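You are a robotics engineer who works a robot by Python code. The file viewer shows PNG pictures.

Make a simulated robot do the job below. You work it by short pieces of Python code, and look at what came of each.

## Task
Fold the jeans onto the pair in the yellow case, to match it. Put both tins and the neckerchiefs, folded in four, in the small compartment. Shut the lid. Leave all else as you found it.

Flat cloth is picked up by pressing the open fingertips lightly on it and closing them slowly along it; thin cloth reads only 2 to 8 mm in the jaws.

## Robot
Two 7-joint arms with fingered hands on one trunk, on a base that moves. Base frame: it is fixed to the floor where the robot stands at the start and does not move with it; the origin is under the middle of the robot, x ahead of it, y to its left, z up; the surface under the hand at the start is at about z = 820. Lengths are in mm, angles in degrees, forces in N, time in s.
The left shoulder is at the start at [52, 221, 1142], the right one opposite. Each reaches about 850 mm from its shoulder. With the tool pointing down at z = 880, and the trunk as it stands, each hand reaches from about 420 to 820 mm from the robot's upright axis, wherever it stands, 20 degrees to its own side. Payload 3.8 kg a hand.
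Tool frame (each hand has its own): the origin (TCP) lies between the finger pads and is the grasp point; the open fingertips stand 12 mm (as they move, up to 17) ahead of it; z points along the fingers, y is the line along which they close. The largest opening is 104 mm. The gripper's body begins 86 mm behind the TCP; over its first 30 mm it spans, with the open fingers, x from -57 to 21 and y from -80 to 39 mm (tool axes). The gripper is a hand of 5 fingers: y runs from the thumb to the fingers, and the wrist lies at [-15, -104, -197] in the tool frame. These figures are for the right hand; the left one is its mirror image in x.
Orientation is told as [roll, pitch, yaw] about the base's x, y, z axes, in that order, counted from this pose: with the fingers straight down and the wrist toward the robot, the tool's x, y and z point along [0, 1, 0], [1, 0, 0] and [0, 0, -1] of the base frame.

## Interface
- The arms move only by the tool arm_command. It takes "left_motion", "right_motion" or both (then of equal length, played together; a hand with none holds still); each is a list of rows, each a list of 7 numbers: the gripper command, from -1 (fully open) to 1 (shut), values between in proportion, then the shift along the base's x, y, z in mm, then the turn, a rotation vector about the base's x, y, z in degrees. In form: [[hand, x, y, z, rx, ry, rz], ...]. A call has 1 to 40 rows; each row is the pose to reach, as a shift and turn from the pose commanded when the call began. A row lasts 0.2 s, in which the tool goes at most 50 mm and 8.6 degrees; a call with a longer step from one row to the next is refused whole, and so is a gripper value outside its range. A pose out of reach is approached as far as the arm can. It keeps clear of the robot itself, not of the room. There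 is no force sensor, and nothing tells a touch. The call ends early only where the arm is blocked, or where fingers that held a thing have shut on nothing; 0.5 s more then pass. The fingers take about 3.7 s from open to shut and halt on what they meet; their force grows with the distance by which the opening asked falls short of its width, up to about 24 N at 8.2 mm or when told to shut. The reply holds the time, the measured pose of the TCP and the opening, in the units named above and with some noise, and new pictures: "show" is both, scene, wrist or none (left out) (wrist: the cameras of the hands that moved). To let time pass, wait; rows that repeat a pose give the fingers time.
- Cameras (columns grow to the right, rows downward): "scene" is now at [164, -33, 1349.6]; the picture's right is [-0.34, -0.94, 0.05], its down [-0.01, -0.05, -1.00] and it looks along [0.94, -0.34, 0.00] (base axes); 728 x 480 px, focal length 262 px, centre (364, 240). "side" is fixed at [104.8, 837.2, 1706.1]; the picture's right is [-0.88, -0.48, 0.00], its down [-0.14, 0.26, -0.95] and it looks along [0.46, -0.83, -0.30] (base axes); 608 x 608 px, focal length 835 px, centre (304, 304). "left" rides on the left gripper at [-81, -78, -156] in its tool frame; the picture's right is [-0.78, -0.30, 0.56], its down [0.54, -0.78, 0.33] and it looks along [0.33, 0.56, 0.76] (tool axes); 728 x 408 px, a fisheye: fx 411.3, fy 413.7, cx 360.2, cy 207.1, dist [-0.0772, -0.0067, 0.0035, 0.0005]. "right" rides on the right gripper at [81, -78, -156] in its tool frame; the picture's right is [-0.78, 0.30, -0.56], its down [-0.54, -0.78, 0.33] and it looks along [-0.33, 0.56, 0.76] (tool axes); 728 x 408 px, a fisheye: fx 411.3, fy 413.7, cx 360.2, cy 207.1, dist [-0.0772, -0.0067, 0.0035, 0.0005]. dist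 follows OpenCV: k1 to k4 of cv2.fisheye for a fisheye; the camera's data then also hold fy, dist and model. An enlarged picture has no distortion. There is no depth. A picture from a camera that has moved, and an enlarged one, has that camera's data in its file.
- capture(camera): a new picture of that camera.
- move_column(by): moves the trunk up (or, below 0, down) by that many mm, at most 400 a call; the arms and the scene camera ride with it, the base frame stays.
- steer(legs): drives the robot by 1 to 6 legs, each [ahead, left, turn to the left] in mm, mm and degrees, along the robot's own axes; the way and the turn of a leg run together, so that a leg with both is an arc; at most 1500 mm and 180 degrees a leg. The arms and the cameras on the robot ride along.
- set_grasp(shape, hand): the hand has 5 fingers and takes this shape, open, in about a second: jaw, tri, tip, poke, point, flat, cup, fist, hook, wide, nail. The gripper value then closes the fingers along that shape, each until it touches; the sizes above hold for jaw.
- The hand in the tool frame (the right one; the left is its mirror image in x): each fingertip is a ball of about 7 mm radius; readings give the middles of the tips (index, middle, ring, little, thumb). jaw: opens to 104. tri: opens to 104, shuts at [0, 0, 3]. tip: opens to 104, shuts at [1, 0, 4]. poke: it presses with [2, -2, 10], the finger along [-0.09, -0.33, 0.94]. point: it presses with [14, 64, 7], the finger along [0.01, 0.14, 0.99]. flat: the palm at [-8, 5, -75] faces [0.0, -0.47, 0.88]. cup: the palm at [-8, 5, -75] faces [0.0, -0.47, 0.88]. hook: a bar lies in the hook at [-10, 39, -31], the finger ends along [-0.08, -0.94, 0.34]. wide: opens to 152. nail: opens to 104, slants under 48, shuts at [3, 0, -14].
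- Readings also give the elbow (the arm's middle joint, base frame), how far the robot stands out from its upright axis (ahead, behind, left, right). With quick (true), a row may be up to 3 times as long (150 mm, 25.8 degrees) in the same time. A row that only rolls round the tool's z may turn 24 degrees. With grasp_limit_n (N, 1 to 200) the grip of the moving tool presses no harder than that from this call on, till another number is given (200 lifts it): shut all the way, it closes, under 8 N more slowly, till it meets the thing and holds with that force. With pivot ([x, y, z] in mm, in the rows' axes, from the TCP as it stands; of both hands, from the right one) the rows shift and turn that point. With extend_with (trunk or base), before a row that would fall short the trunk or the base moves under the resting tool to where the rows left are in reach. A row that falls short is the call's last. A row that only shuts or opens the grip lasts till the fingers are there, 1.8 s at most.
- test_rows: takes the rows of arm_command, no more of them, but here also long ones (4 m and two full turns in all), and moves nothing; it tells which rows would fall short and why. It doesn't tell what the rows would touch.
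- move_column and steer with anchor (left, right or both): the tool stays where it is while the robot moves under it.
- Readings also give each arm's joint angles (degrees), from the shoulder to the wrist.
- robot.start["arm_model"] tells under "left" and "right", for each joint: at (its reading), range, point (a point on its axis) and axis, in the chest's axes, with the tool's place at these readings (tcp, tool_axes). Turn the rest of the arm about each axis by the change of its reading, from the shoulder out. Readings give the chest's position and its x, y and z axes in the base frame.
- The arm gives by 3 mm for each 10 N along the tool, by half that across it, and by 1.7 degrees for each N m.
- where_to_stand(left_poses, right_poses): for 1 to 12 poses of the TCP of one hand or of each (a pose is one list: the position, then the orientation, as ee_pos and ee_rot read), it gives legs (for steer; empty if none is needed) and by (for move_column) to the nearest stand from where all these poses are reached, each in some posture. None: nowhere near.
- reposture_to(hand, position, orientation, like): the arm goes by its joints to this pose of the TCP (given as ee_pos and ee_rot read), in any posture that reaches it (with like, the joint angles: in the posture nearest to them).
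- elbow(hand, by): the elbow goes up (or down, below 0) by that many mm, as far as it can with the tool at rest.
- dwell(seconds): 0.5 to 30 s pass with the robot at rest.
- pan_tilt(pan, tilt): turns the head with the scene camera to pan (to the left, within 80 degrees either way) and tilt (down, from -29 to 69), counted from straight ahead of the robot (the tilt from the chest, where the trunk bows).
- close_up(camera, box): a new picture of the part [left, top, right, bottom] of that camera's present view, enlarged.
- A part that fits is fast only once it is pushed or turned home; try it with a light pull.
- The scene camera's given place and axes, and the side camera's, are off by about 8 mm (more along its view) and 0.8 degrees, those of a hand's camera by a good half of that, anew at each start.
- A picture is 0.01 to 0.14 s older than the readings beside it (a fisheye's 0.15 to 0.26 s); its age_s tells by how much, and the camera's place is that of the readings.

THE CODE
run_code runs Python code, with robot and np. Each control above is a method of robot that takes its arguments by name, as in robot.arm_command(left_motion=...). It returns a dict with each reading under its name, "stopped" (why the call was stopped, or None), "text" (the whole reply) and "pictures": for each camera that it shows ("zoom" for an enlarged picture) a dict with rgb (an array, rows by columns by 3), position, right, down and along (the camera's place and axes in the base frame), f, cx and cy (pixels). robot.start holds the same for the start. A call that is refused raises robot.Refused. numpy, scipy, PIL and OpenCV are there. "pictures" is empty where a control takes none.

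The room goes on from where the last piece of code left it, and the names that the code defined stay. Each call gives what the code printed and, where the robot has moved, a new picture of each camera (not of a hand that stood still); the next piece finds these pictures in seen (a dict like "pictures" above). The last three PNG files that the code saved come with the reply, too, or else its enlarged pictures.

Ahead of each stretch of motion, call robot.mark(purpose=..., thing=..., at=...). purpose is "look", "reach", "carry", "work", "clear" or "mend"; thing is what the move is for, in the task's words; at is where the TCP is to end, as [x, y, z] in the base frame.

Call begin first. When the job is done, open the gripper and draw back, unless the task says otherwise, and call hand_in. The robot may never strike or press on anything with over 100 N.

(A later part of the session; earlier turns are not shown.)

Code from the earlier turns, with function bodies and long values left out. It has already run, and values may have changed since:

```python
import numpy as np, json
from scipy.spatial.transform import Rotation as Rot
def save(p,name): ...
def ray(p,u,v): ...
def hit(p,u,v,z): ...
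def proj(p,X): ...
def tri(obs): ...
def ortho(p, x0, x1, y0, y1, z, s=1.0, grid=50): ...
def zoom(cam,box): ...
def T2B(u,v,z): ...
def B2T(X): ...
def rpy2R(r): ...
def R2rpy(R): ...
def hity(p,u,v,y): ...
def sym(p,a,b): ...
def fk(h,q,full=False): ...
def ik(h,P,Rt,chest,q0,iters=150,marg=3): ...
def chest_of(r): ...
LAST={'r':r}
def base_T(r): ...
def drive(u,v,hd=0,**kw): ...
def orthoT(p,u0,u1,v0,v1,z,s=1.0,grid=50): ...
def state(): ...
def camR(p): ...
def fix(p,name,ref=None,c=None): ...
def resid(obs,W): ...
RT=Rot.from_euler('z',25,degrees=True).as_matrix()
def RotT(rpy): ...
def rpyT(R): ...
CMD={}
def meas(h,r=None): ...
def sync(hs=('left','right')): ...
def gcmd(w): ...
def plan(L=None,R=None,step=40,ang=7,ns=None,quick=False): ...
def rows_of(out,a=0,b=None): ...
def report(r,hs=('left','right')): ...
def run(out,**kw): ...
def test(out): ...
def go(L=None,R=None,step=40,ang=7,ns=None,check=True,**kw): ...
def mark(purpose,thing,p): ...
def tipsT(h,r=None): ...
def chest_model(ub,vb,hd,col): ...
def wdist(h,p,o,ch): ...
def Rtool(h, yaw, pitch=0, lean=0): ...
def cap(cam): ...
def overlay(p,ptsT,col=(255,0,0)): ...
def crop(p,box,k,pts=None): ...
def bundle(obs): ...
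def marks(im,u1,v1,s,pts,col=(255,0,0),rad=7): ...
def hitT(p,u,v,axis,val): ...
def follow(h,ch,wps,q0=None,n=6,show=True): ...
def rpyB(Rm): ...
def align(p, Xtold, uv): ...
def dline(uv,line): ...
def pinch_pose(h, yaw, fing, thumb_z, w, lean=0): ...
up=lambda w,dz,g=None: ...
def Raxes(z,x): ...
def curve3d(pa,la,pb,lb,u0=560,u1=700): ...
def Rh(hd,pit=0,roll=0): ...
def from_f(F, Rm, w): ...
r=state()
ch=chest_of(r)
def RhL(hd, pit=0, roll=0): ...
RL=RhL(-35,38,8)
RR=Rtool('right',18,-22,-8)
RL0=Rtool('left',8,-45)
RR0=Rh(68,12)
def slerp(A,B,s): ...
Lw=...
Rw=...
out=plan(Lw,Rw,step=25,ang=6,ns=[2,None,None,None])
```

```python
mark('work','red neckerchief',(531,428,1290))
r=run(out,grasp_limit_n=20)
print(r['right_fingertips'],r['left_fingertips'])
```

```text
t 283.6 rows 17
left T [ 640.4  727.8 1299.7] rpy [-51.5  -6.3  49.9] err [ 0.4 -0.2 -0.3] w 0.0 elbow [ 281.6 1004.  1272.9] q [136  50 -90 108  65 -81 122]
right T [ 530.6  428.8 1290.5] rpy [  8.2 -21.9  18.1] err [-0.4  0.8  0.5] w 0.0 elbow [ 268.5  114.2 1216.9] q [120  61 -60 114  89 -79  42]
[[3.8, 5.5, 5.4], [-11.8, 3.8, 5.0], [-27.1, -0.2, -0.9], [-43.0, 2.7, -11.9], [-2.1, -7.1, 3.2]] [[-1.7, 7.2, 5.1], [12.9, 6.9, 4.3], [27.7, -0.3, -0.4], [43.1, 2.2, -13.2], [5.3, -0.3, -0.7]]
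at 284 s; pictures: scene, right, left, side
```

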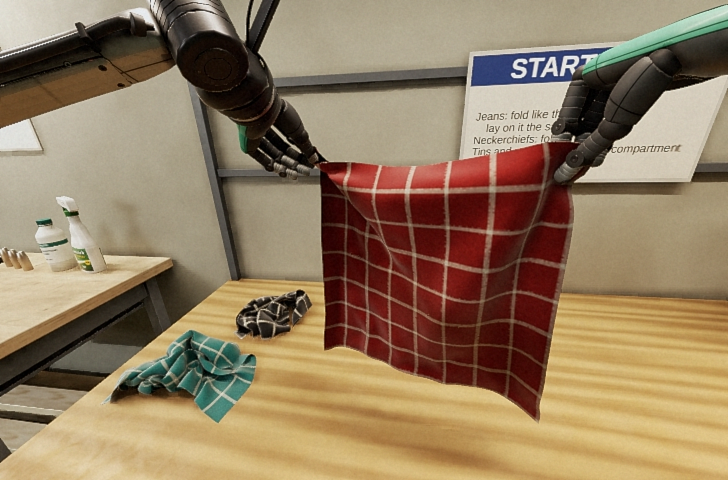

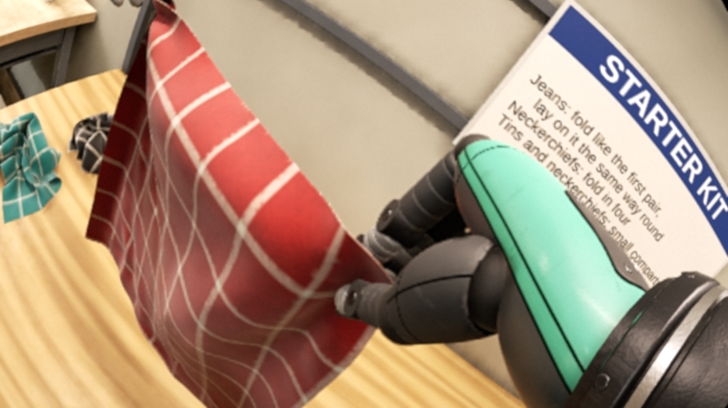

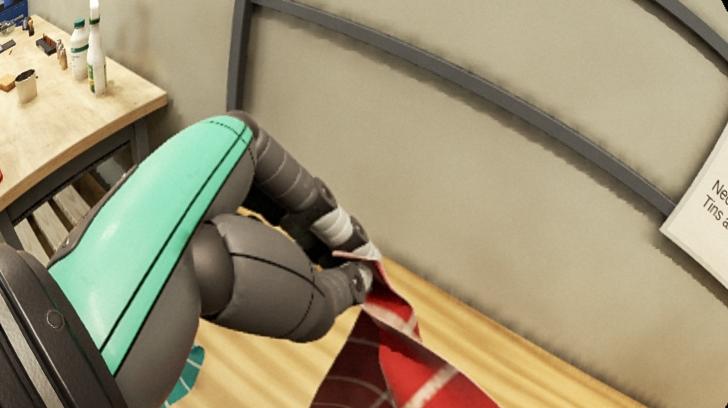

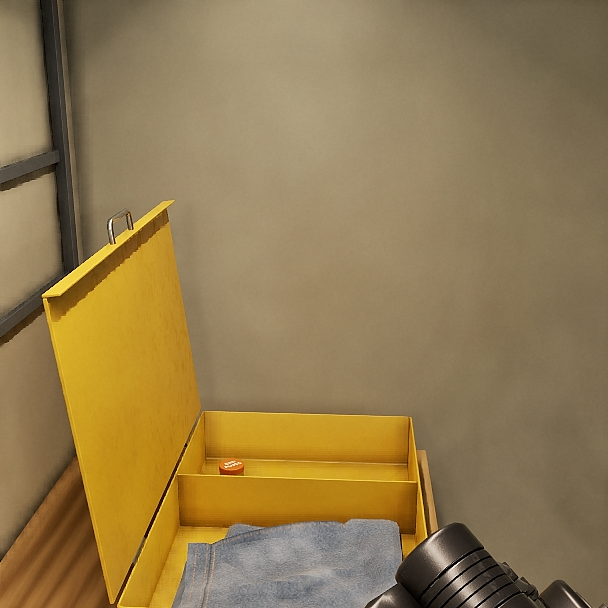

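```python
def Z(cam,box):
    raw=robot.capture(camera=cam)['pictures'][cam]; return fix(zoom(cam,box),cam,raw)
a=Z('left',[280,200,460,400]); save(a,'z1.png')
b=Z('scene',[270,110,400,220]); save(b,'z2.png')
ps=cap('scene'); pr=cap('right'); pl=cap('left')
print('D',B2T(tri([(ps,325,349),(pr,87,237)])))
for u in (500,520,540): print(hitT(ps,539,421,0,u).round())
c=Z('scene',[300,120,620,440]); save(c,'z3.png')
```

```text
Traceback (most recent call last):
  File "code121", line 7, in <module>
    print('D',B2T(tri([(ps,325,349),(pr,87,237)])))
              ~~~^^^^^^^^^^^^^^^^^^^^^^^^^^^^^^^^^
  File "code8", line 5, in B2T
    def B2T(X): X=np.array(X,float); return np.array([X@Uh,X@Vh,X[...,2]]).T
                  ~~~~~~~~^^^^^^^^^
ValueError: setting an array element with a sequence. The requested array has an inhomogeneous shape after 1 dimensions. The detected shape was (2,) + inhomogeneous part.
at 286 s; pictures: z1.png, z2.png
```

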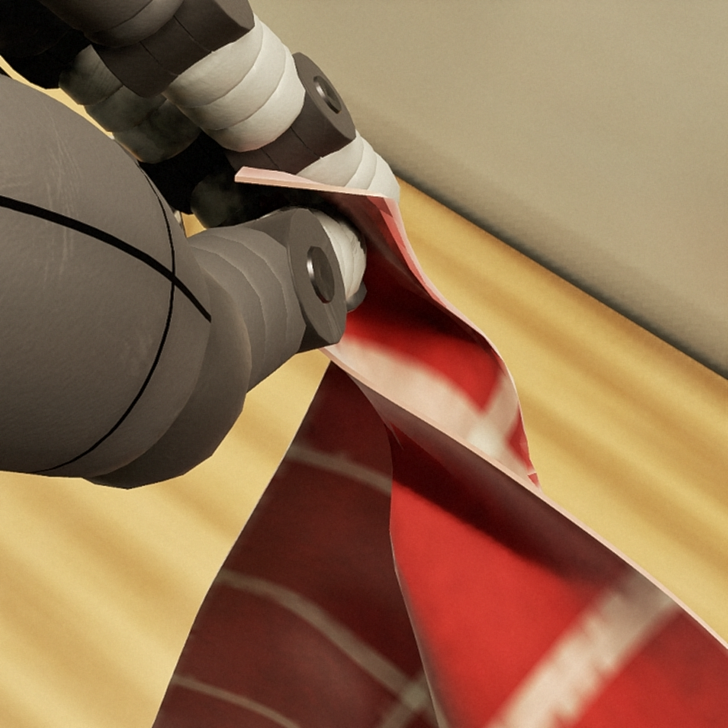

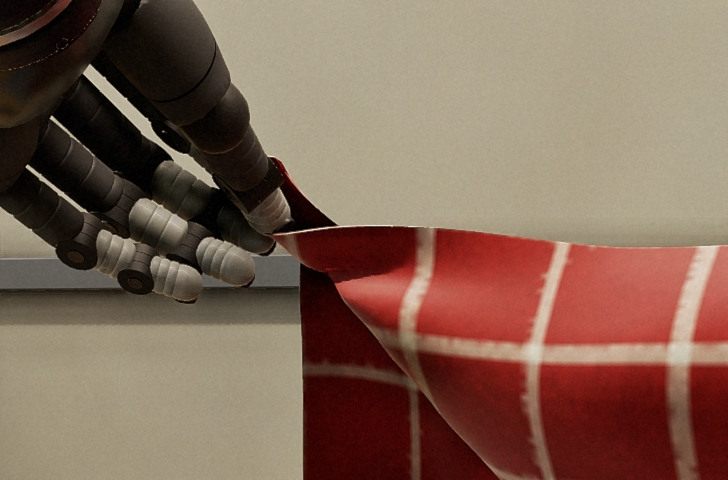

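```python
def triT(obs):
    X,e=tri(obs); return B2T(X).round(1),np.round(e,1)
print('D',triT([(ps,325,349),(pr,87,237)]))
for u in (500,520,540): print(hitT(ps,539,421,0,u).round())
c=Z('scene',[300,120,620,440]); save(c,'z3.png'); save(pr,'r.png'); save(pl,'l.png')
```

```text
D (array([617.6, 730. , 941.3]), array([0.3, 0.3]))
[500. 396. 960.]
[520. 382. 934.]
[540. 368. 908.]
at 286 s; pictures: z3.png, r.png, l.png
```

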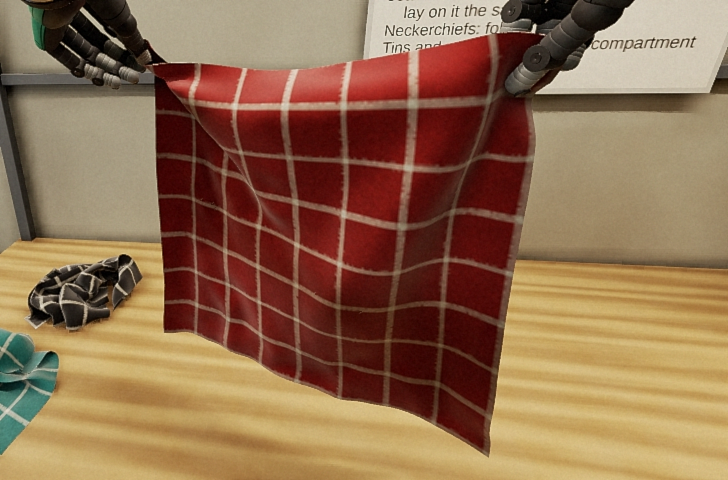

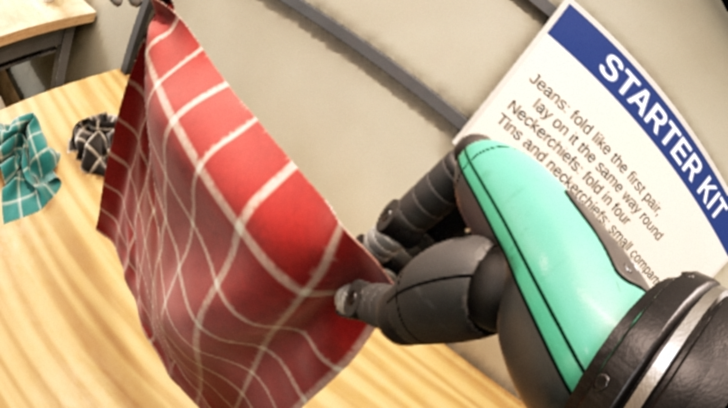

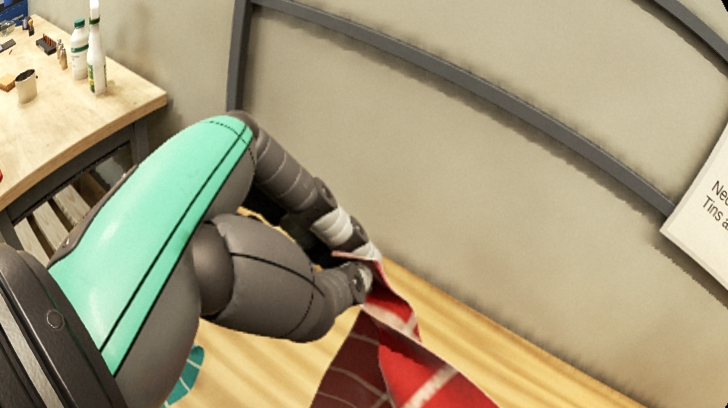

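```python
mark('look','red neckerchief',(531,428,1290))
LAST['r']=robot.pan_tilt(pan=0,tilt=35)
hd=np.radians(250); e1=np.array([np.cos(hd),np.sin(hd),0]); e2=np.array([-e1[1],e1[0],0]); print(e1,e2)
A0=np.array([636,734,0.]); B0=A0+329*e1; ez=np.array([0,0,1.])
path=[(-8,1215),(12,1168),(70,1120),(150,1062),(225,1015),(280,990)]
Lw=[(tuple(A0+s*e2+ez*(z+6)),None,0) for s,z in path]; Rw=[(tuple(B0+s*e2+ez*z),None,0) for s,z in path]
mark('work','red neckerchief',Rw[-1][0])
r=go(Lw,Rw,step=22)
```

```text
[-0.3 -0.9  0. ] [ 0.9 -0.3  0. ]
test 24 rows: every row is in reach
t 292.2 rows 24
left T [899.  638.8 996.4] rpy [-51.7  -6.1  49.9] err [-0.1  0.6  0.4] w 0.0 elbow [ 410.6  809.2 1137.9] q [  99    8 -103   42   39  -41  132]
right T [786.  330.2 991.1] rpy [  8.3 -22.1  18. ] err [-0.6  1.1  1.1] w 0.0 elbow [ 322.7  145.1 1114. ] q [ 88  52 -76  74  89 -34   1]
at 292 s; pictures: scene, right, left, side
```

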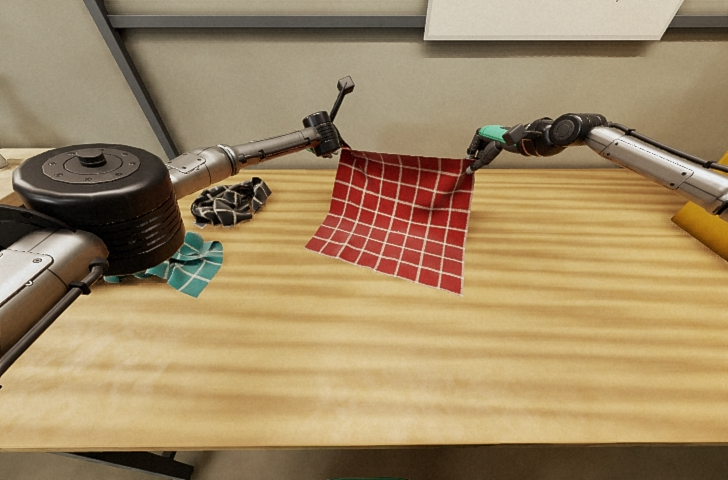

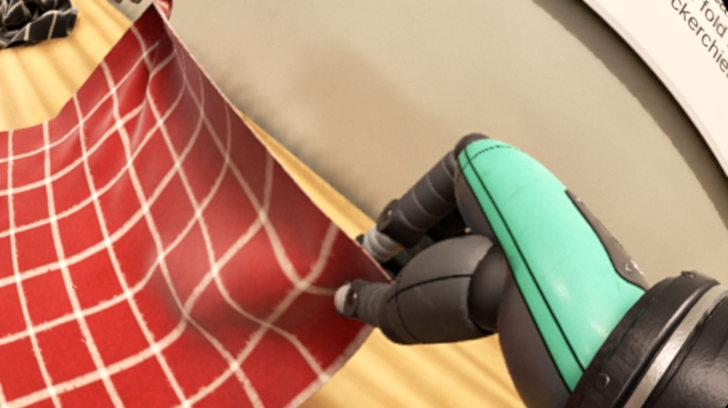

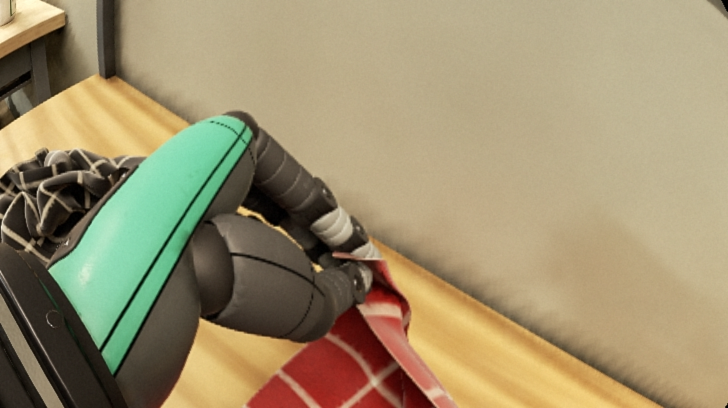

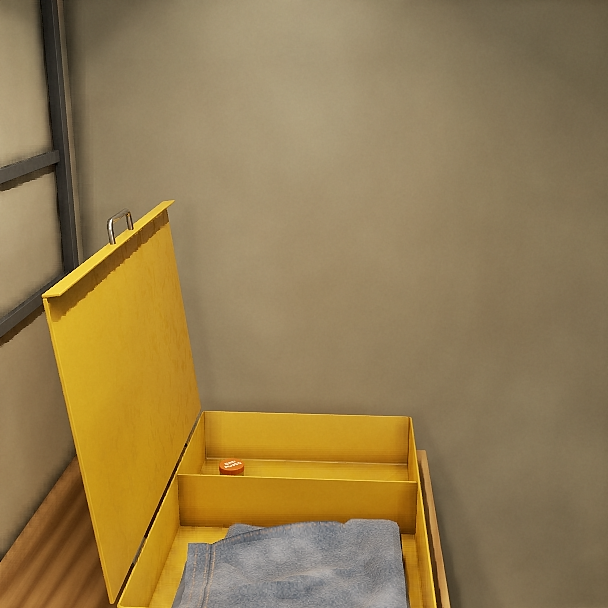

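```python
c=Z('scene',[290,130,490,310]); save(c,'z3.png')
save(orthoT(c,450,950,250,850,822,1.2,50),'o.png')
```

```text
at 293 s; pictures: z3.png, o.png
```

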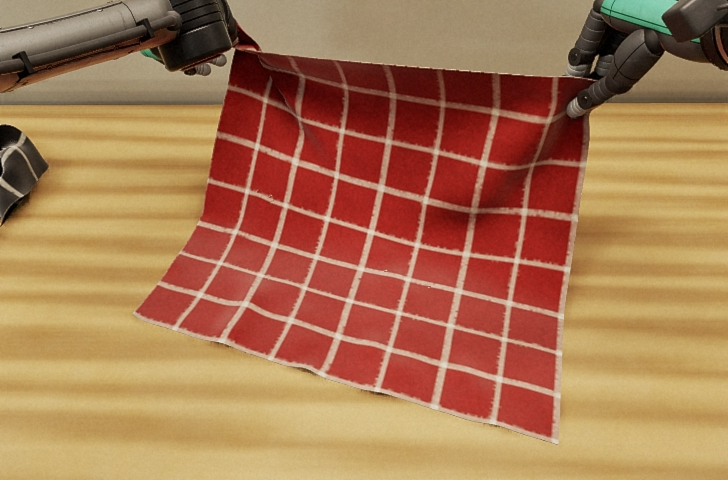

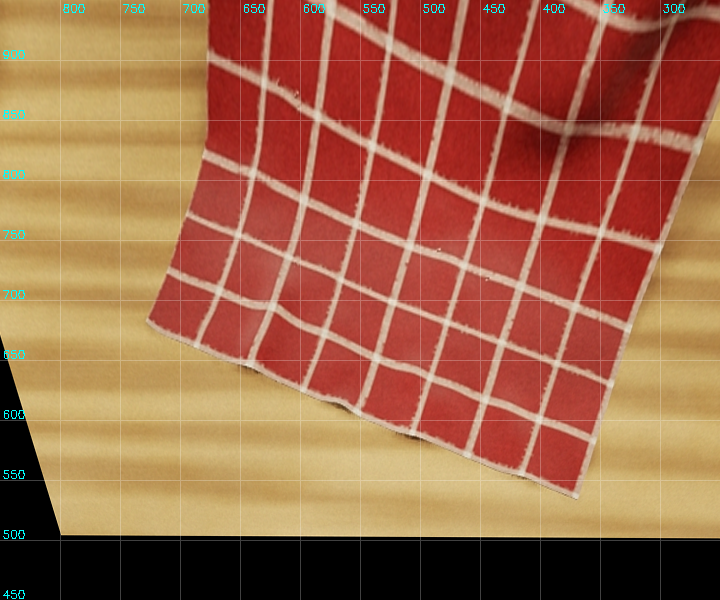

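```python
D=np.array([682,728,0.]); C=np.array([535,368,0.])
e2=np.array([.945,-.326,0]); e1=np.array([-.326,-.945,0])
RL2=RhL(-40,45,6); RR2=Rtool('right',18,-42,-5)
pl_=[(185,985),(115,945),(55,900),(12,866)]; pr_=[(195,968),(128,925),(72,884),(34,853)]
Lw=[(tuple(D+16*e1+s*e2+ez*z),slerp(RL,RL2,(i+1)/4),0) for i,(s,z) in enumerate(pl_)]
Rw=[(tuple(C-41*e1+s*e2+ez*z),slerp(RR,RR2,(i+1)/4),0) for i,(s,z) in enumerate(pr_)]
ch=chest_of(state())
follow('right',ch,[(w[0],w[1]) for w in Rw]); follow('left',ch,[(w[0],w[1]) for w in Lw])
out=plan(Lw,Rw,step=20); print(np.linalg.norm(out['left'][0]-out['right'][0],axis=1).round())
if test(out):
    mark('work','red neckerchief',Rw[-1][0]); r=run(out)
    c=Z('scene',[270,170,510,340]); save(c,'z3.png'); save(orthoT(c,450,950,250,850,826,1.2,50),'o.png')
```

```text
(np.float64(732.641), np.float64(343.175), np.float64(968.0)) e0 [ 83  63 -79  94  70 -24  22] elbow [ 275.  110. 1108.]
   (np.float64(669.326), np.float64(365.017), np.float64(925.0)) e0 [ 64  71 -69 110  30 -20  56] elbow [ 228.   90. 1084.]
   (np.float64(616.406), np.float64(383.273), np.float64(884.0)) e0 [ 35  72 -51 120 -10 -21  85] elbow [ 188.   86. 1052.]
   (np.float64(580.496), np.float64(395.661), np.float64(853.0)) e0 [ 14  68 -39 122 -40 -23 102] elbow [ 155.   92. 1021.]
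   (np.float64(851.6089999999999), np.float64(652.5699999999999), np.float64(985.0)) e0 [ 101   20 -105   65   34  -49  140] elbow [ 401.  873. 1149.]
   (np.float64(785.459), np.float64(675.39), np.float64(945.0)) e0 [ 100   32 -107   86   26  -55  148] elbow [ 379.  931. 1144.]
   (np.float64(728.759), np.float64(694.95), np.float64(900.0)) e0 [  98   40 -110   99   19  -59  153] elbow [ 358.  967. 1131.]
   (np.float64(688.124), np.float64(708.968), np.float64(866.0)) e0 [  95   45 -113  106   15  -60  156] elbow [ 341.  987. 1121.]
[330. 331. 332. 332. 332. 332. 332. 332. 332. 332. 332. 332. 332. 332.
 332.]
test 15 rows: every row is in reach
t 295.9 rows 15
left T [687.6 709.  866.3] rpy [-44.9  -4.4  45.9] err [-0.5  0.1  0.3] w 0.0 elbow [ 339.4  988.4 1116. ] q [  94   46 -111  107   14  -61  155]
right T [579.6 396.5 853.5] rpy [  4.7 -42.1  18.4] err [-0.9  0.9  0.5] w 0.0 elbow [ 156.4   91.2 1022.1] q [ 14  69 -39 123 -40 -24 102]
at 296 s; pictures: scene, right, left, side, z3.png, o.png
```

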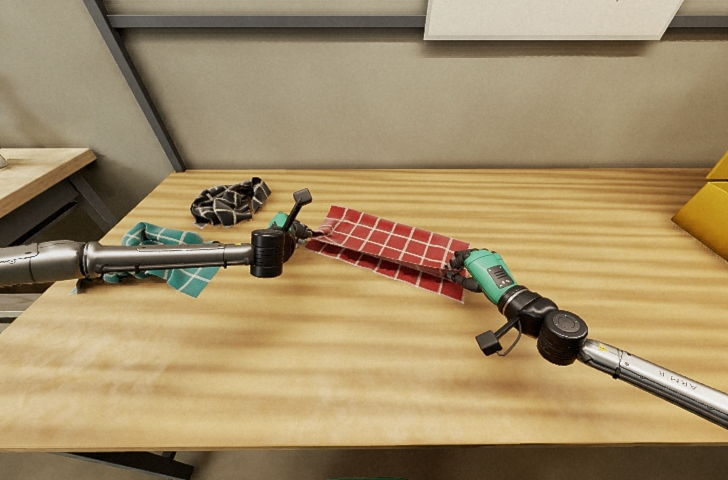

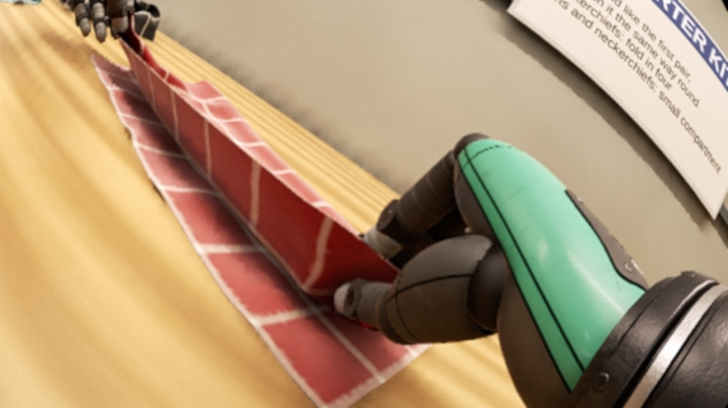

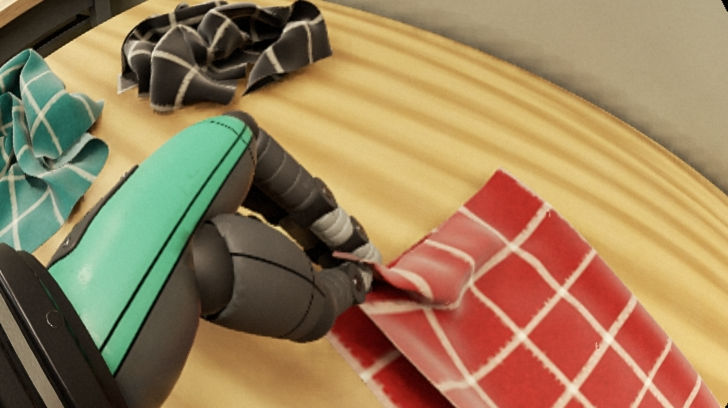

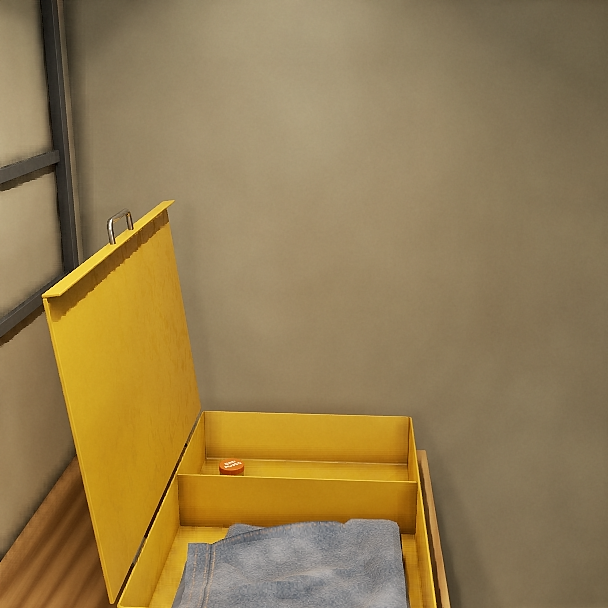

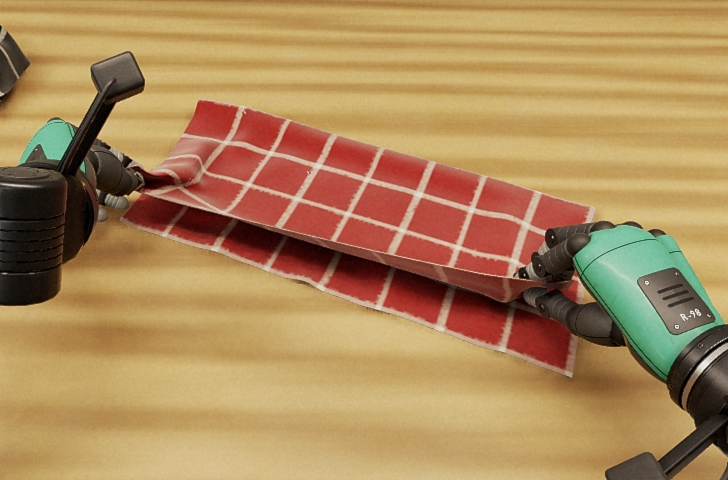

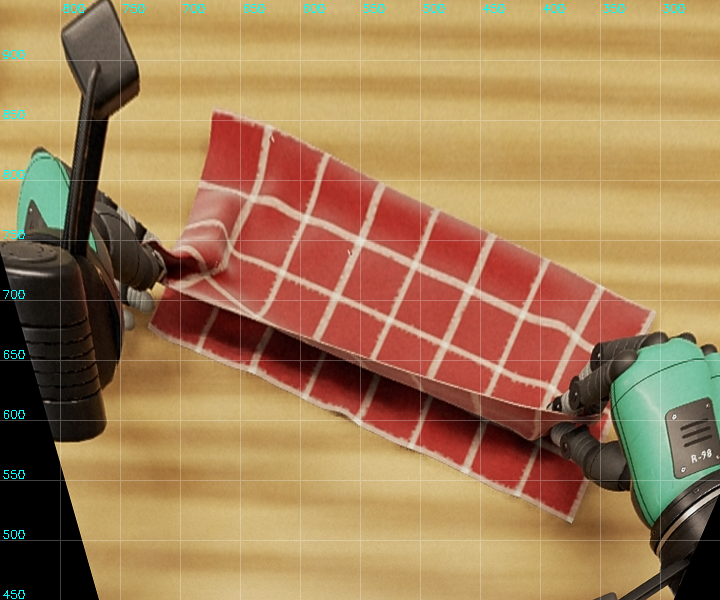

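```python
pL=B2T(CMD['left'][0]); pR=B2T(CMD['right'][0])
Lw=[(tuple(pL-4*e2),None,18),(tuple(pL-22*e2-30*e1+ez*6),None,30),(tuple(pL-50*e2-70*e1+ez*70),RhL(-30,50,25),50)]
Rw=[(tuple(pR+ez*4),None,18),(tuple(pR-50*e2+12*e1+ez*14),Rtool('right',18,-38,-5),24),(tuple(pR-60*e2+50*e1+ez*90),Rtool('right',25,-20,0),50)]
mark('clear','red neckerchief',Rw[-1][0])
r=go(Lw,Rw,step=22,ns=[3,4,5])
c=Z('scene',[270,170,510,340]); save(c,'z3.png'); save(orthoT(c,450,950,250,850,826,1.2,50),'o.png')
```

```text
test 12 rows: every row is in reach
t 299.2 rows 12
left T [664.  791.4 935.9] rpy [-37.1 -15.5  40.2] err [ 0.3  0.  -0.1] w 49.0 elbow [ 274.9 1045.8 1147.9] q [ 104   63 -112  119   16  -60  135]
right T [507.9 368.6 943.4] rpy [  0. -20.  25.] err [0.4 0.6 0.4] w 48.7 elbow [ 137.4   67.2 1191.1] q [ 21 101 -27 142  36 -27  60]
at 299 s; pictures: scene, right, left, side, z3.png, o.png
```

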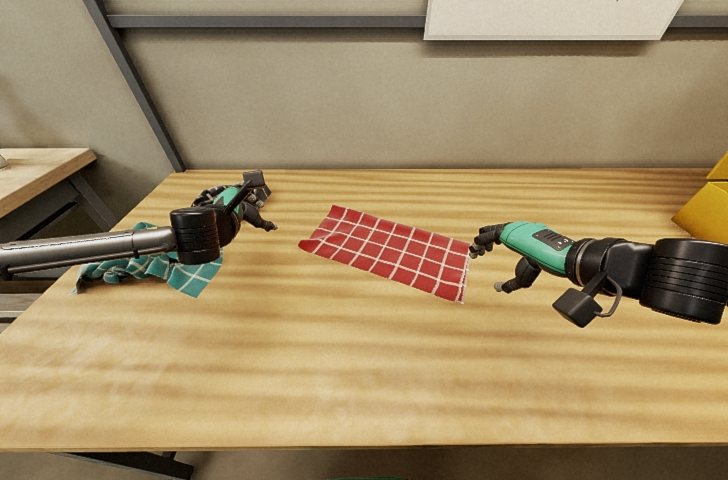

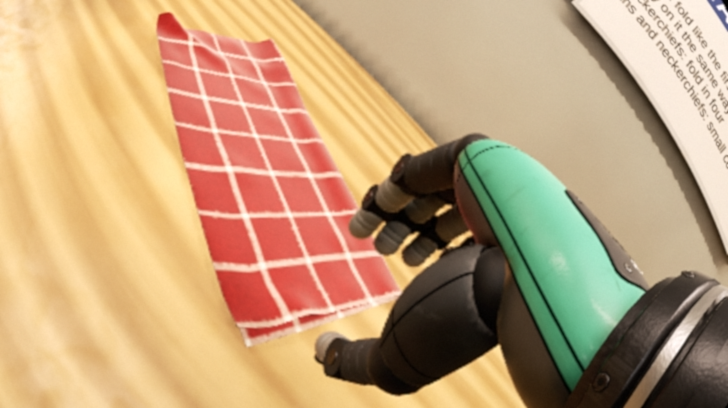

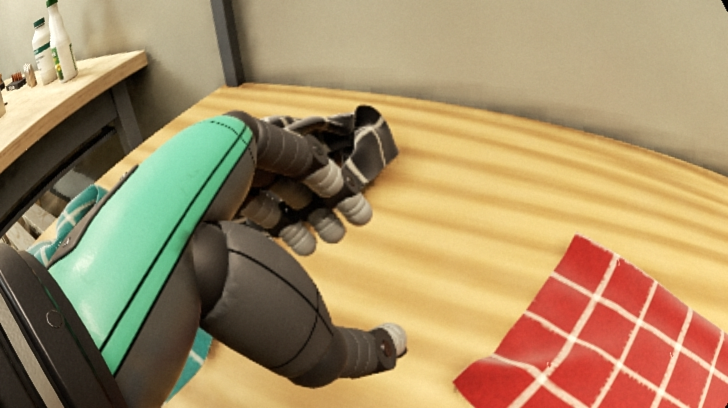

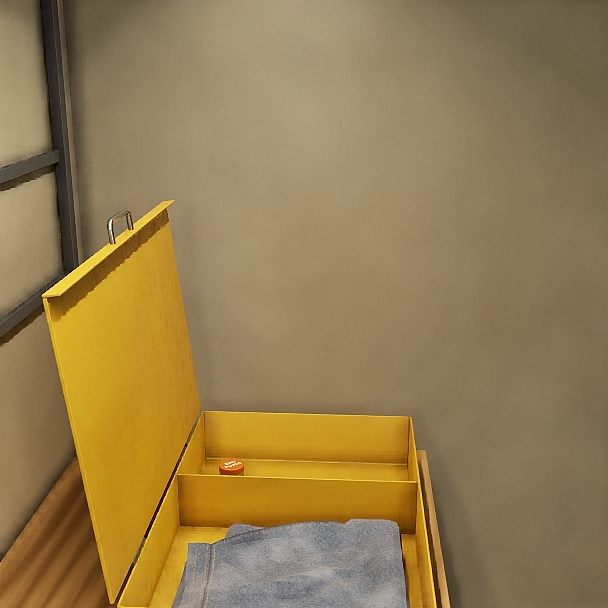

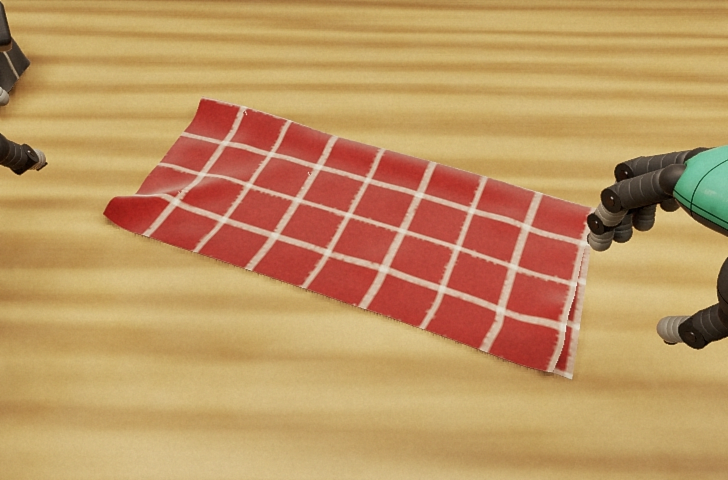

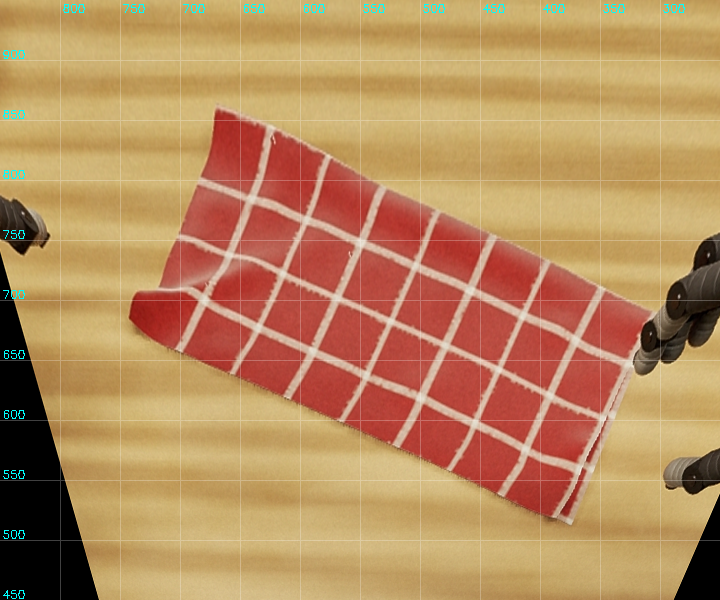

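```python
RNG={h:np.array(robot.start['arm_model'][h]['range']) for h in('left','right')}
def margin(h,q): return float(np.min(np.minimum(q-RNG[h][:,0],RNG[h][:,1]-q)))
def folq(h,ch,wps,q0=None,n=4):
    q=np.array(QN[h] if q0 is None else q0,float)
    p,Rm=fk(h,q); p=ch[0]+ch[1]@p; Rm=ch[1]@Rm; worst=0; mg=999; qs=[]
    for P,Rn in wps:
        Pn=T2B(*P); rv=Rot.from_matrix(Rn@Rm.T).as_rotvec()
        for s in np.linspace(0,1,n+1)[1:]:
            q,e=ik(h,p+(Pn-p)*s,Rot.from_rotvec(rv*s).as_matrix()@Rm,ch,q,40)
        worst=max(worst,e); mg=min(mg,margin(h,q)); qs.append(np.round(q).astype(int)); p,Rm=Pn,Rn
    return worst,mg,qs
r=state(); QN={h:r[h+'_joint angles'] for h in('left','right')}
av=np.array([.407,.914,0]); bv=np.array([.934,-.358,0]); D=np.array([675,726,0.])
PL=D-48*av+22*bv; PR=D-48*av+165*bv
RLp=Rtool('left',40,0,-6); RRp=Rtool('right',92,0,-6)
import time; t0=time.time()
for ub,vb,hd_ in [(67,579,0),(100,579,0),(100,480,0),(100,480,15),(100,400,15),(100,400,30),(100,480,30),(100,320,30)]:
    ch=chest_model(ub,vb,hd_,0); o=[]
    for h,P,Rm in(('left',PL,RLp),('right',PR,RRp)):
        w,m,qs=folq(h,ch,[(P+av*30+ez*835,Rm),(P-av*150+ez*970,Rm),(P-av*305+ez*850,Rm)]); o.append((h,round(w),round(m),[list(map(int,q)) for q in (qs[0],qs[-1])]))
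    print(ub,vb,hd_,o)
print(time.time()-t0)
```

```text
67 579 0 [('left', 0, 3, [[101, 26, -112, 84, 55, -73, 112], [91, -20, -100, 62, 53, -97, 126]]), ('right', 132, 9, [[82, -8, -50, 17, 79, -72, -74], [85, 15, -44, 11, 82, -96, -97]])]
100 579 0 [('left', 0, 3, [[101, 30, -112, 93, 53, -77, 116], [96, -20, -105, 70, 62, -96, 134]]), ('right', 105, 14, [[82, -9, -50, 17, 80, -74, -74], [70, 29, -42, 47, 87, -97, -81]])]
100 480 0 [('left', 0, 20, [[104, 45, -116, 99, 51, -70, 110], [101, -1, -108, 94, 62, -95, 140]]), ('right', 134, 3, [[85, -20, -50, 5, 78, -66, -74], [87, 4, -45, 5, 82, -93, -92]])]
100 480 15 [('left', 0, 5, [[101, 21, -113, 82, 55, -65, 103], [101, -18, -108, 81, 62, -90, 131]]), ('right', 82, 3, [[86, -6, -47, 6, 80, -70, -73], [85, 21, -48, 5, 89, -98, -94]])]
100 400 15 [('left', 0, 19, [[103, 30, -116, 82, 57, -59, 96], [104, -4, -111, 96, 61, -87, 133]]), ('right', 112, 3, [[85, -11, -47, 7, 78, -65, -68], [86, 12, -47, 5, 87, -93, -87]])]
100 400 30 [('left', 0, 3, [[98, 5, -112, 61, 63, -55, 84], [103, -20, -109, 84, 61, -82, 123]]), ('right', 115, 3, [[86, 4, -43, 6, 79, -68, -69], [82, 30, -47, 5, 92, -98, -90]])]
100 480 30 [('left', 49, 3, [[97, -2, -109, 61, 59, -61, 91], [74, -20, -92, 81, 30, -100, 111]]), ('right', 32, 15, [[82, 15, -42, 17, 80, -75, -69], [20, 77, -16, 89, 114, -73, -65]])]
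100 320 30 [('left', 0, 15, [[99, 10, -114, 56, 69, -48, 74], [108, -8, -113, 95, 61, -76, 124]]), ('right', 97, 15, [[82, 2, -45, 17, 76, -64, -59], [45, 54, -31, 88, 91, -76, -45]])]
0.8497443199157715
at 299 s; pictures: none, as the robot has not moved
```

```python
res=[]
for col in (0,-130,-220):
  for hd_ in (0,15,30,45):
    for vb in (320,400,480,560,640):
        ub=100 if col==0 else 80
        ch=chest_model(ub,vb,hd_,col); o=[]
        for h,P,Rm in(('left',PL,Rtool('left',36,0,-8)),('right',PR,Rtool('right',84,0,-8))):
            w,m,qs=folq(h,ch,[(P+av*30+ez*835,Rm),(P-av*150+ez*970,Rm),(P-av*305+ez*850,Rm)],n=3); o.append((round(w),round(m)))
        res.append((max(o[0][0],o[1][0]),col,hd_,vb,o))
for x in sorted(res,key=lambda x:x[0])[:12]: print(x)
PM=D-48*av+92*bv
print('one hand')
for h in ('left','right'):
  for ub,vb,hd_,col in [(67,579,0,0),(100,579,0,0),(100,640,0,0),(100,400,0,0),(100,300,15,0),(67,579,0,-130)]:
    ch=chest_model(ub,vb,hd_,col)
    w,m,qs=folq(h,ch,[(PM+av*30+ez*835,Rtool(h,66)),(PM-av*150+ez*970,Rtool(h,66,-10)),(PM-av*305+ez*850,Rtool(h,66,-35))]); print(h,ub,vb,hd_,col,round(w),round(m),qs)
```

```text
(0, -220, 45, 320, [(0, 4), (0, 3)])
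(12, -130, 30, 400, [(0, 7), (12, 11)])
(13, -130, 45, 320, [(0, 4), (13, 3)])
(39, -220, 30, 480, [(39, 3), (0, 3)])
(43, -220, 45, 400, [(43, 3), (0, 3)])
(44, -220, 30, 400, [(0, 7), (44, 3)])
(48, -130, 15, 560, [(48, 3), (12, 6)])
(49, -130, 0, 640, [(36, 3), (49, 3)])
(53, 0, 30, 400, [(0, 5), (53, 3)])
(56, -130, 45, 400, [(56, 3), (0, 10)])
(58, -130, 30, 480, [(58, 3), (12, 3)])
(58, -220, 15, 560, [(36, 3), (58, 3)])
one hand
left 67 579 0 0 158 3 [array([  89,  -14, -105,   11,   63,  -82,   98]), array([  99,  -20,  -90,   36,   48, -110,  113]), array([  80,  -20,  -96,   52,   25, -112,  125])]
left 100 579 0 0 158 3 [array([  94,    2, -105,   45,   63,  -89,  113]), array([ 103,  -20,  -98,   41,   61, -112,  119]), array([  85,  -20, -102,   55,   38, -112,  130])]
left 100 640 0 0 200 3 [array([  90,  -15, -104,   22,   62,  -88,  107]), array([ 101,  -20,  -92,   45,   55, -110,  123]), array([  79,  -20,  -95,   57,   26, -112,  128])]
left 100 400 0 0 37 3 [array([  99,   29, -111,   64,   63,  -81,  109]), array([ 111,   15, -106,   80,   67, -109,  126]), array([ 100,  -20, -128,   62,   70, -112,  144])]
left 100 300 15 0 23 3 [array([  93,    4, -109,   26,   67,  -69,   84]), array([ 112,    7, -108,   73,   65,  -98,  114]), array([  95,  -20, -121,   65,   52, -112,  135])]
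left 67 579 0 -130 153 3 [array([ 119,    9,  -98,   60,   67, -104,  112]), array([ 142,  -20, -114,   44,   93, -112,  114]), array([ 132,  -20, -110,   71,   77, -112,  137])]
right 67 579 0 0 95 3 [array([ 85, -17, -48,   7,  72, -56, -54]), array([ 97,   0, -42,   5,  85, -81, -67]), array([  72,   22,  -27,    5,  110,  -92, -107])]
right 100 579 0 0 0 9 [array([ 82, -14, -49,  16,  70, -58, -49]), array([ 64,  31, -38,  88,  78, -75, -28]), array([ 20,  46, -11,  92, 113, -61, -73])]
right 100 640 0 0 0 24 [array([ 74,   1, -51,  39,  70, -64, -43]), array([ 62,  37, -35,  88,  84, -77, -34]), array([ 20,  49,  -8,  84, 119, -68, -80])]
right 100 400 0 0 75 3 [array([ 85, -20, -86,  25,  91, -41, -26]), array([ 99,  18, -91,  76, 100, -43, -12]), array([ 56,  52, -69, 101, 124, -21, -66])]
right 100 300 15 0 185 3 [array([ 83, -20, -53,   6,  59, -44, -26]), array([ 98, -17,  -1,   5,  30, -66, -41]), array([  69,    5,   18,    5,   70,  -75, -104])]
right 67 579 0 -130 0 19 [array([ 97,  -4, -48,  46,  66, -76, -27]), array([ 90,  25, -31,  87,  80, -92, -18]), array([ 36,  43,   5, 107, 103, -74, -48])]
at 299 s; pictures: none, as the robot has not moved
```

```python
mark('reach','red neckerchief',(750,670,880))
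drive(98,640,0); sync()
pL=B2T(CMD['left'][0]); pR=B2T(CMD['right'][0]); print(pL,pR)
TH=np.array([754,701,0.])-52*av      # thumb anchor
def pinchT(h,yaw,th,w,zf,zt):  # thumb tip centre at th (xy), fingers w+15 further along yaw
    dv=np.array([np.cos(np.radians(yaw)),np.sin(np.radians(yaw)),0]); f=np.array([th[0],th[1],0])+dv*(w+14); f[2]=zf
    return pinch_pose(h,yaw,f,zt,w)
wp=pinchT('right',66,TH,58,862,866); print(wp[0])
r=go(L=[(tuple(pL+[-20,15,25]),RhL(-25,55,45),None),(tuple(pL+[-50,30,50]),Rtool('left',0,-15),None)],R=[((660,570,935),Rtool('right',50,-8),58),wp],step=35)
c=Z('scene',[290,160,470,300]); save(overlay(c,tipsT('right'),(0,255,0)),'z3.png')
pr=cap('right'); save(marks(orthoT(pr,600,900,550,850,823,2,50),900,850,2,tipsT('right')),'o.png')
```

```text
base T [100.4 637.3  -0.1] stopped None
[696.7 848.8 936.4] [538.  426.8 943.3]
(np.float64(747.5824804220292), np.float64(686.5931373135362), np.float64(867.5944401511223))
test 11 rows: every row is in reach
t 303.5 rows 11
left T [647.  880.2 986. ] rpy [ -0.2 -14.8   0. ] err [ 0.3  1.4 -0.4] w 49.0 elbow [ 264.1 1126.9 1184.9] q [ 125   71 -118  124   49  -55   68]
right T [747.1 687.9 867.5] rpy [ 0.3  3.7 66.2] err [-0.5  1.3 -0.1] w 56.4 elbow [ 430.7  447.7 1062.1] q [ 79  -2 -53  38  68 -68 -39]
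at 303 s; pictures: scene, right, left, side, z3.png, o.png
```

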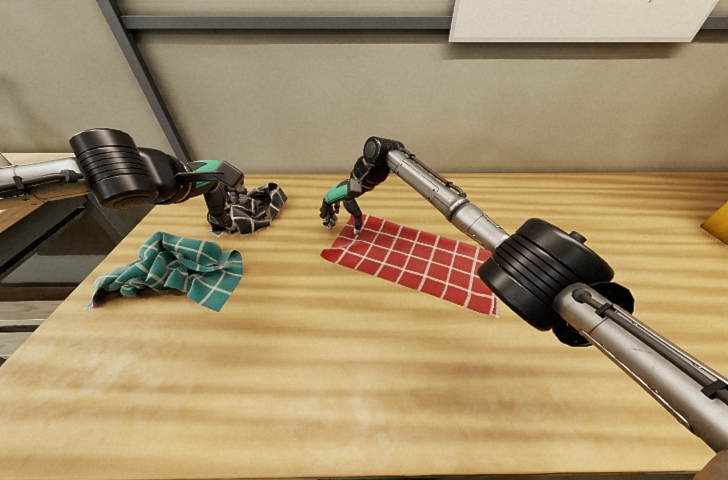

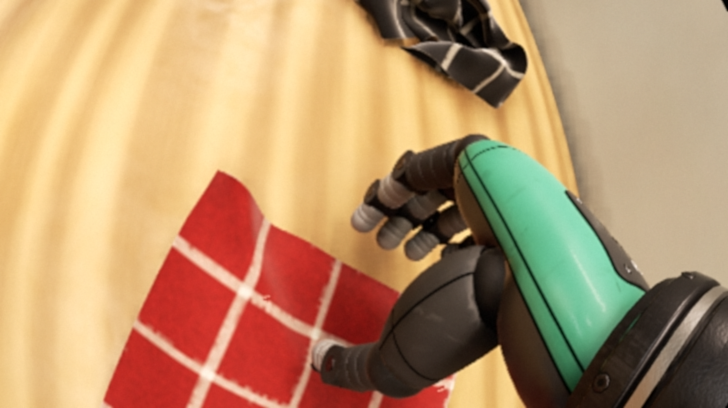

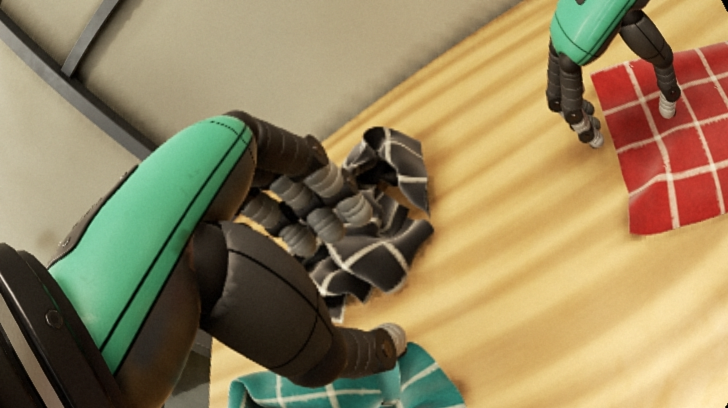

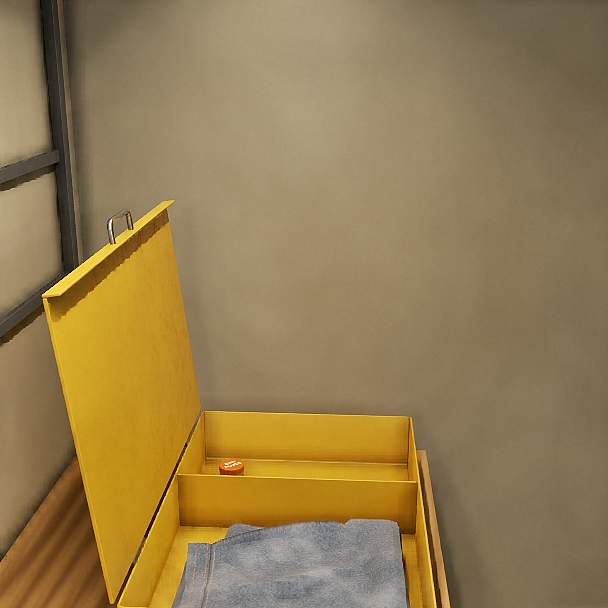

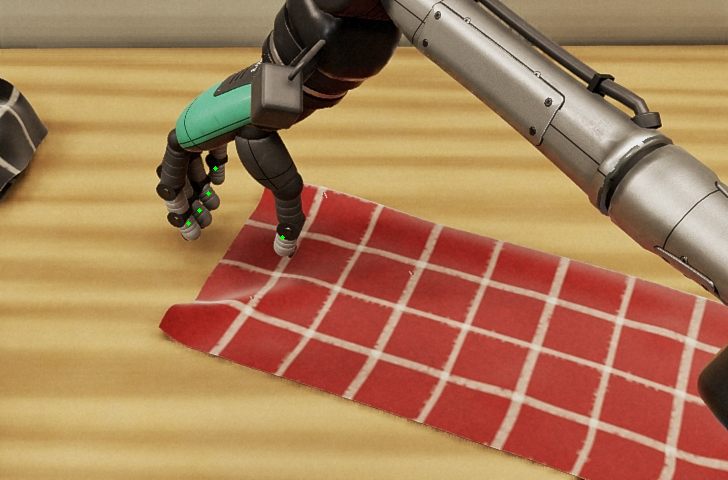

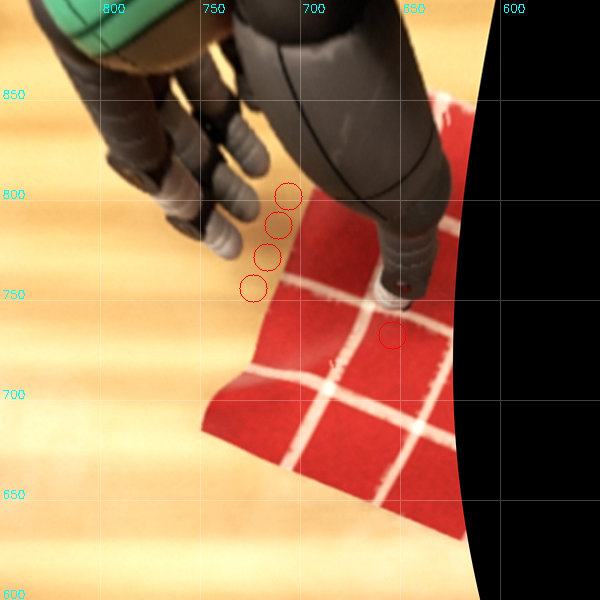

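```python
TH=TH+4*bv+3*av
def errz(h,r): return (meas(h,r)[0]-CMD[h][0])[2]
r=go(R=[pinchT('right',66,TH,58,837,840)],step=10)
print(r['right_fingertips'])
r=go(R=[pinchT('right',66,TH,58,833.5,836.5)],check=False); print(r['right_fingertips'])
```

```text
test 3 rows: every row is in reach
t 304.5 rows 3
right T [752.6 688.9 842.1] rpy [-0.1  2.7 66.2] err [0.  1.1 0. ] w 56.4 elbow [ 431.   453.3 1063. ] q [ 79  -2 -59  33  75 -63 -42]
[[6.4, 36.1, 3.9], [-10.6, 36.2, 4.2], [-27.5, 37.4, 0.3], [-43.0, 37.6, -12.2], [-0.3, -37.0, 3.3]]
t 305.2 rows 1
right T [753.1 689.3 841. ] rpy [-0.2  2.2 66.2] err [0.6 1.5 2.4] w 56.4 elbow [ 430.2  453.7 1061.1] q [ 79  -2 -58  33  75 -62 -42]
[[6.4, 36.1, 3.9], [-10.8, 35.0, 3.2], [-27.5, 37.4, 0.3], [-43.0, 37.6, -12.2], [-0.3, -37.0, 3.3]]
at 305 s; pictures: scene, right, side
```

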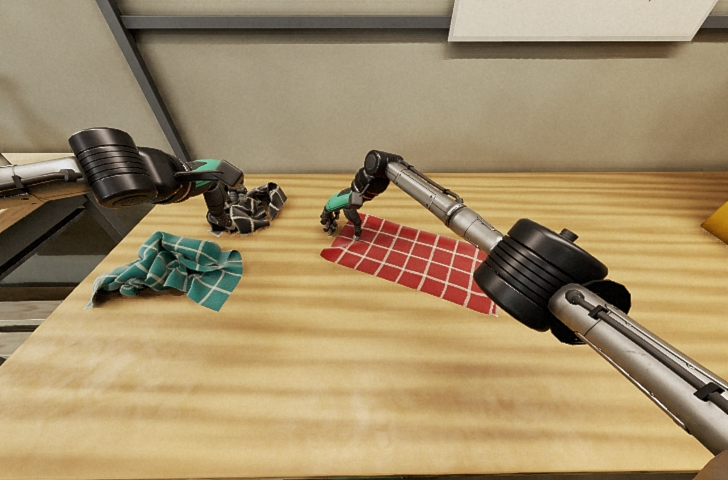

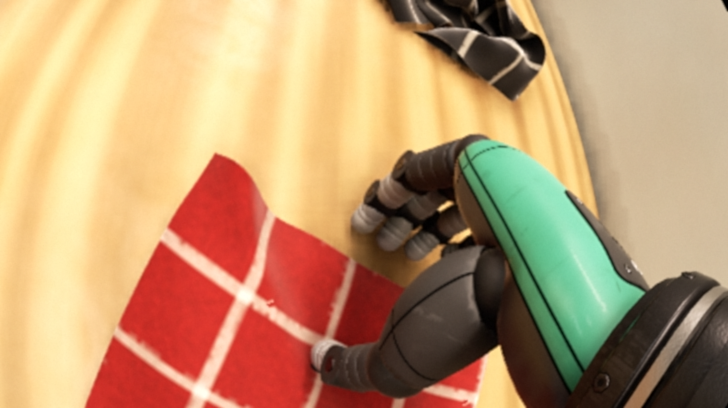

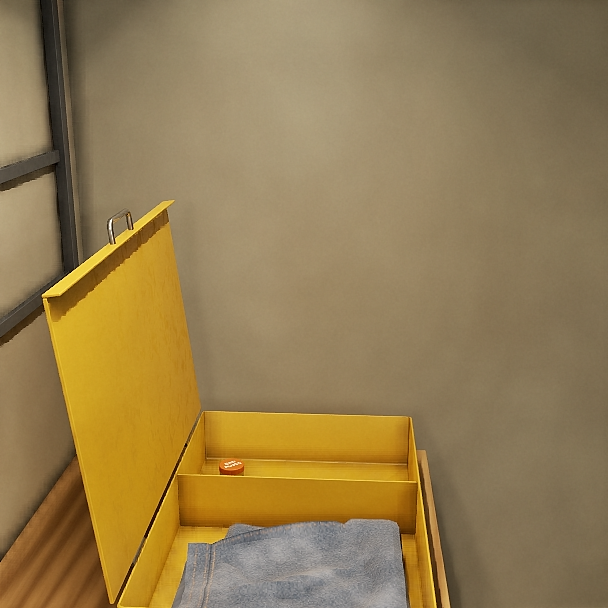

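```python
def close_rows(h,yaw,th,w0,z,pitch=1.0,lean=0,w1=0):
    dv=np.array([np.cos(np.radians(yaw)),np.sin(np.radians(yaw)),0]); Rm=Rtool(h,yaw,pitch,lean); W=[]
    for w in np.linspace(w0,w1,int(np.ceil((w0-w1)/5.5))+1)[1:]:
        p=np.array([th[0],th[1],0])+dv*(w+14)/2; p[2]=z; W.append((tuple(p),Rm,w))
    return W
W=close_rows('right',66,TH,58,838)
mark('work','red neckerchief',W[-1][0])
W+= [W[-1]]*3
r=go(R=W,ns=[1]*len(W),check=False,grasp_limit_n=15); print(r['right_fingertips'])
a=Z('right',[200,130,500,400]); save(a,'z1.png')
c=Z('scene',[300,180,420,280]); save(c,'z3.png')
b=Z('left',[540,30,728,260]); save(b,'z2.png')
```

```text
t 308.5 rows 14
right T [740.9 661.9 839.6] rpy [ 0.   1.1 65.9] err [0.2 0.7 1.6] w 9.0 elbow [ 425.6  404.  1040.9] q [ 75   7 -60  48  76 -63 -37]
[[5.9, 11.2, 3.3], [-10.6, 10.5, 1.8], [-27.2, 7.1, 0.4], [-42.5, 9.6, -11.5], [0.4, -1.5, -1.4]]
at 309 s; pictures: scene, right, side, z1.png, z3.png, z2.png
```

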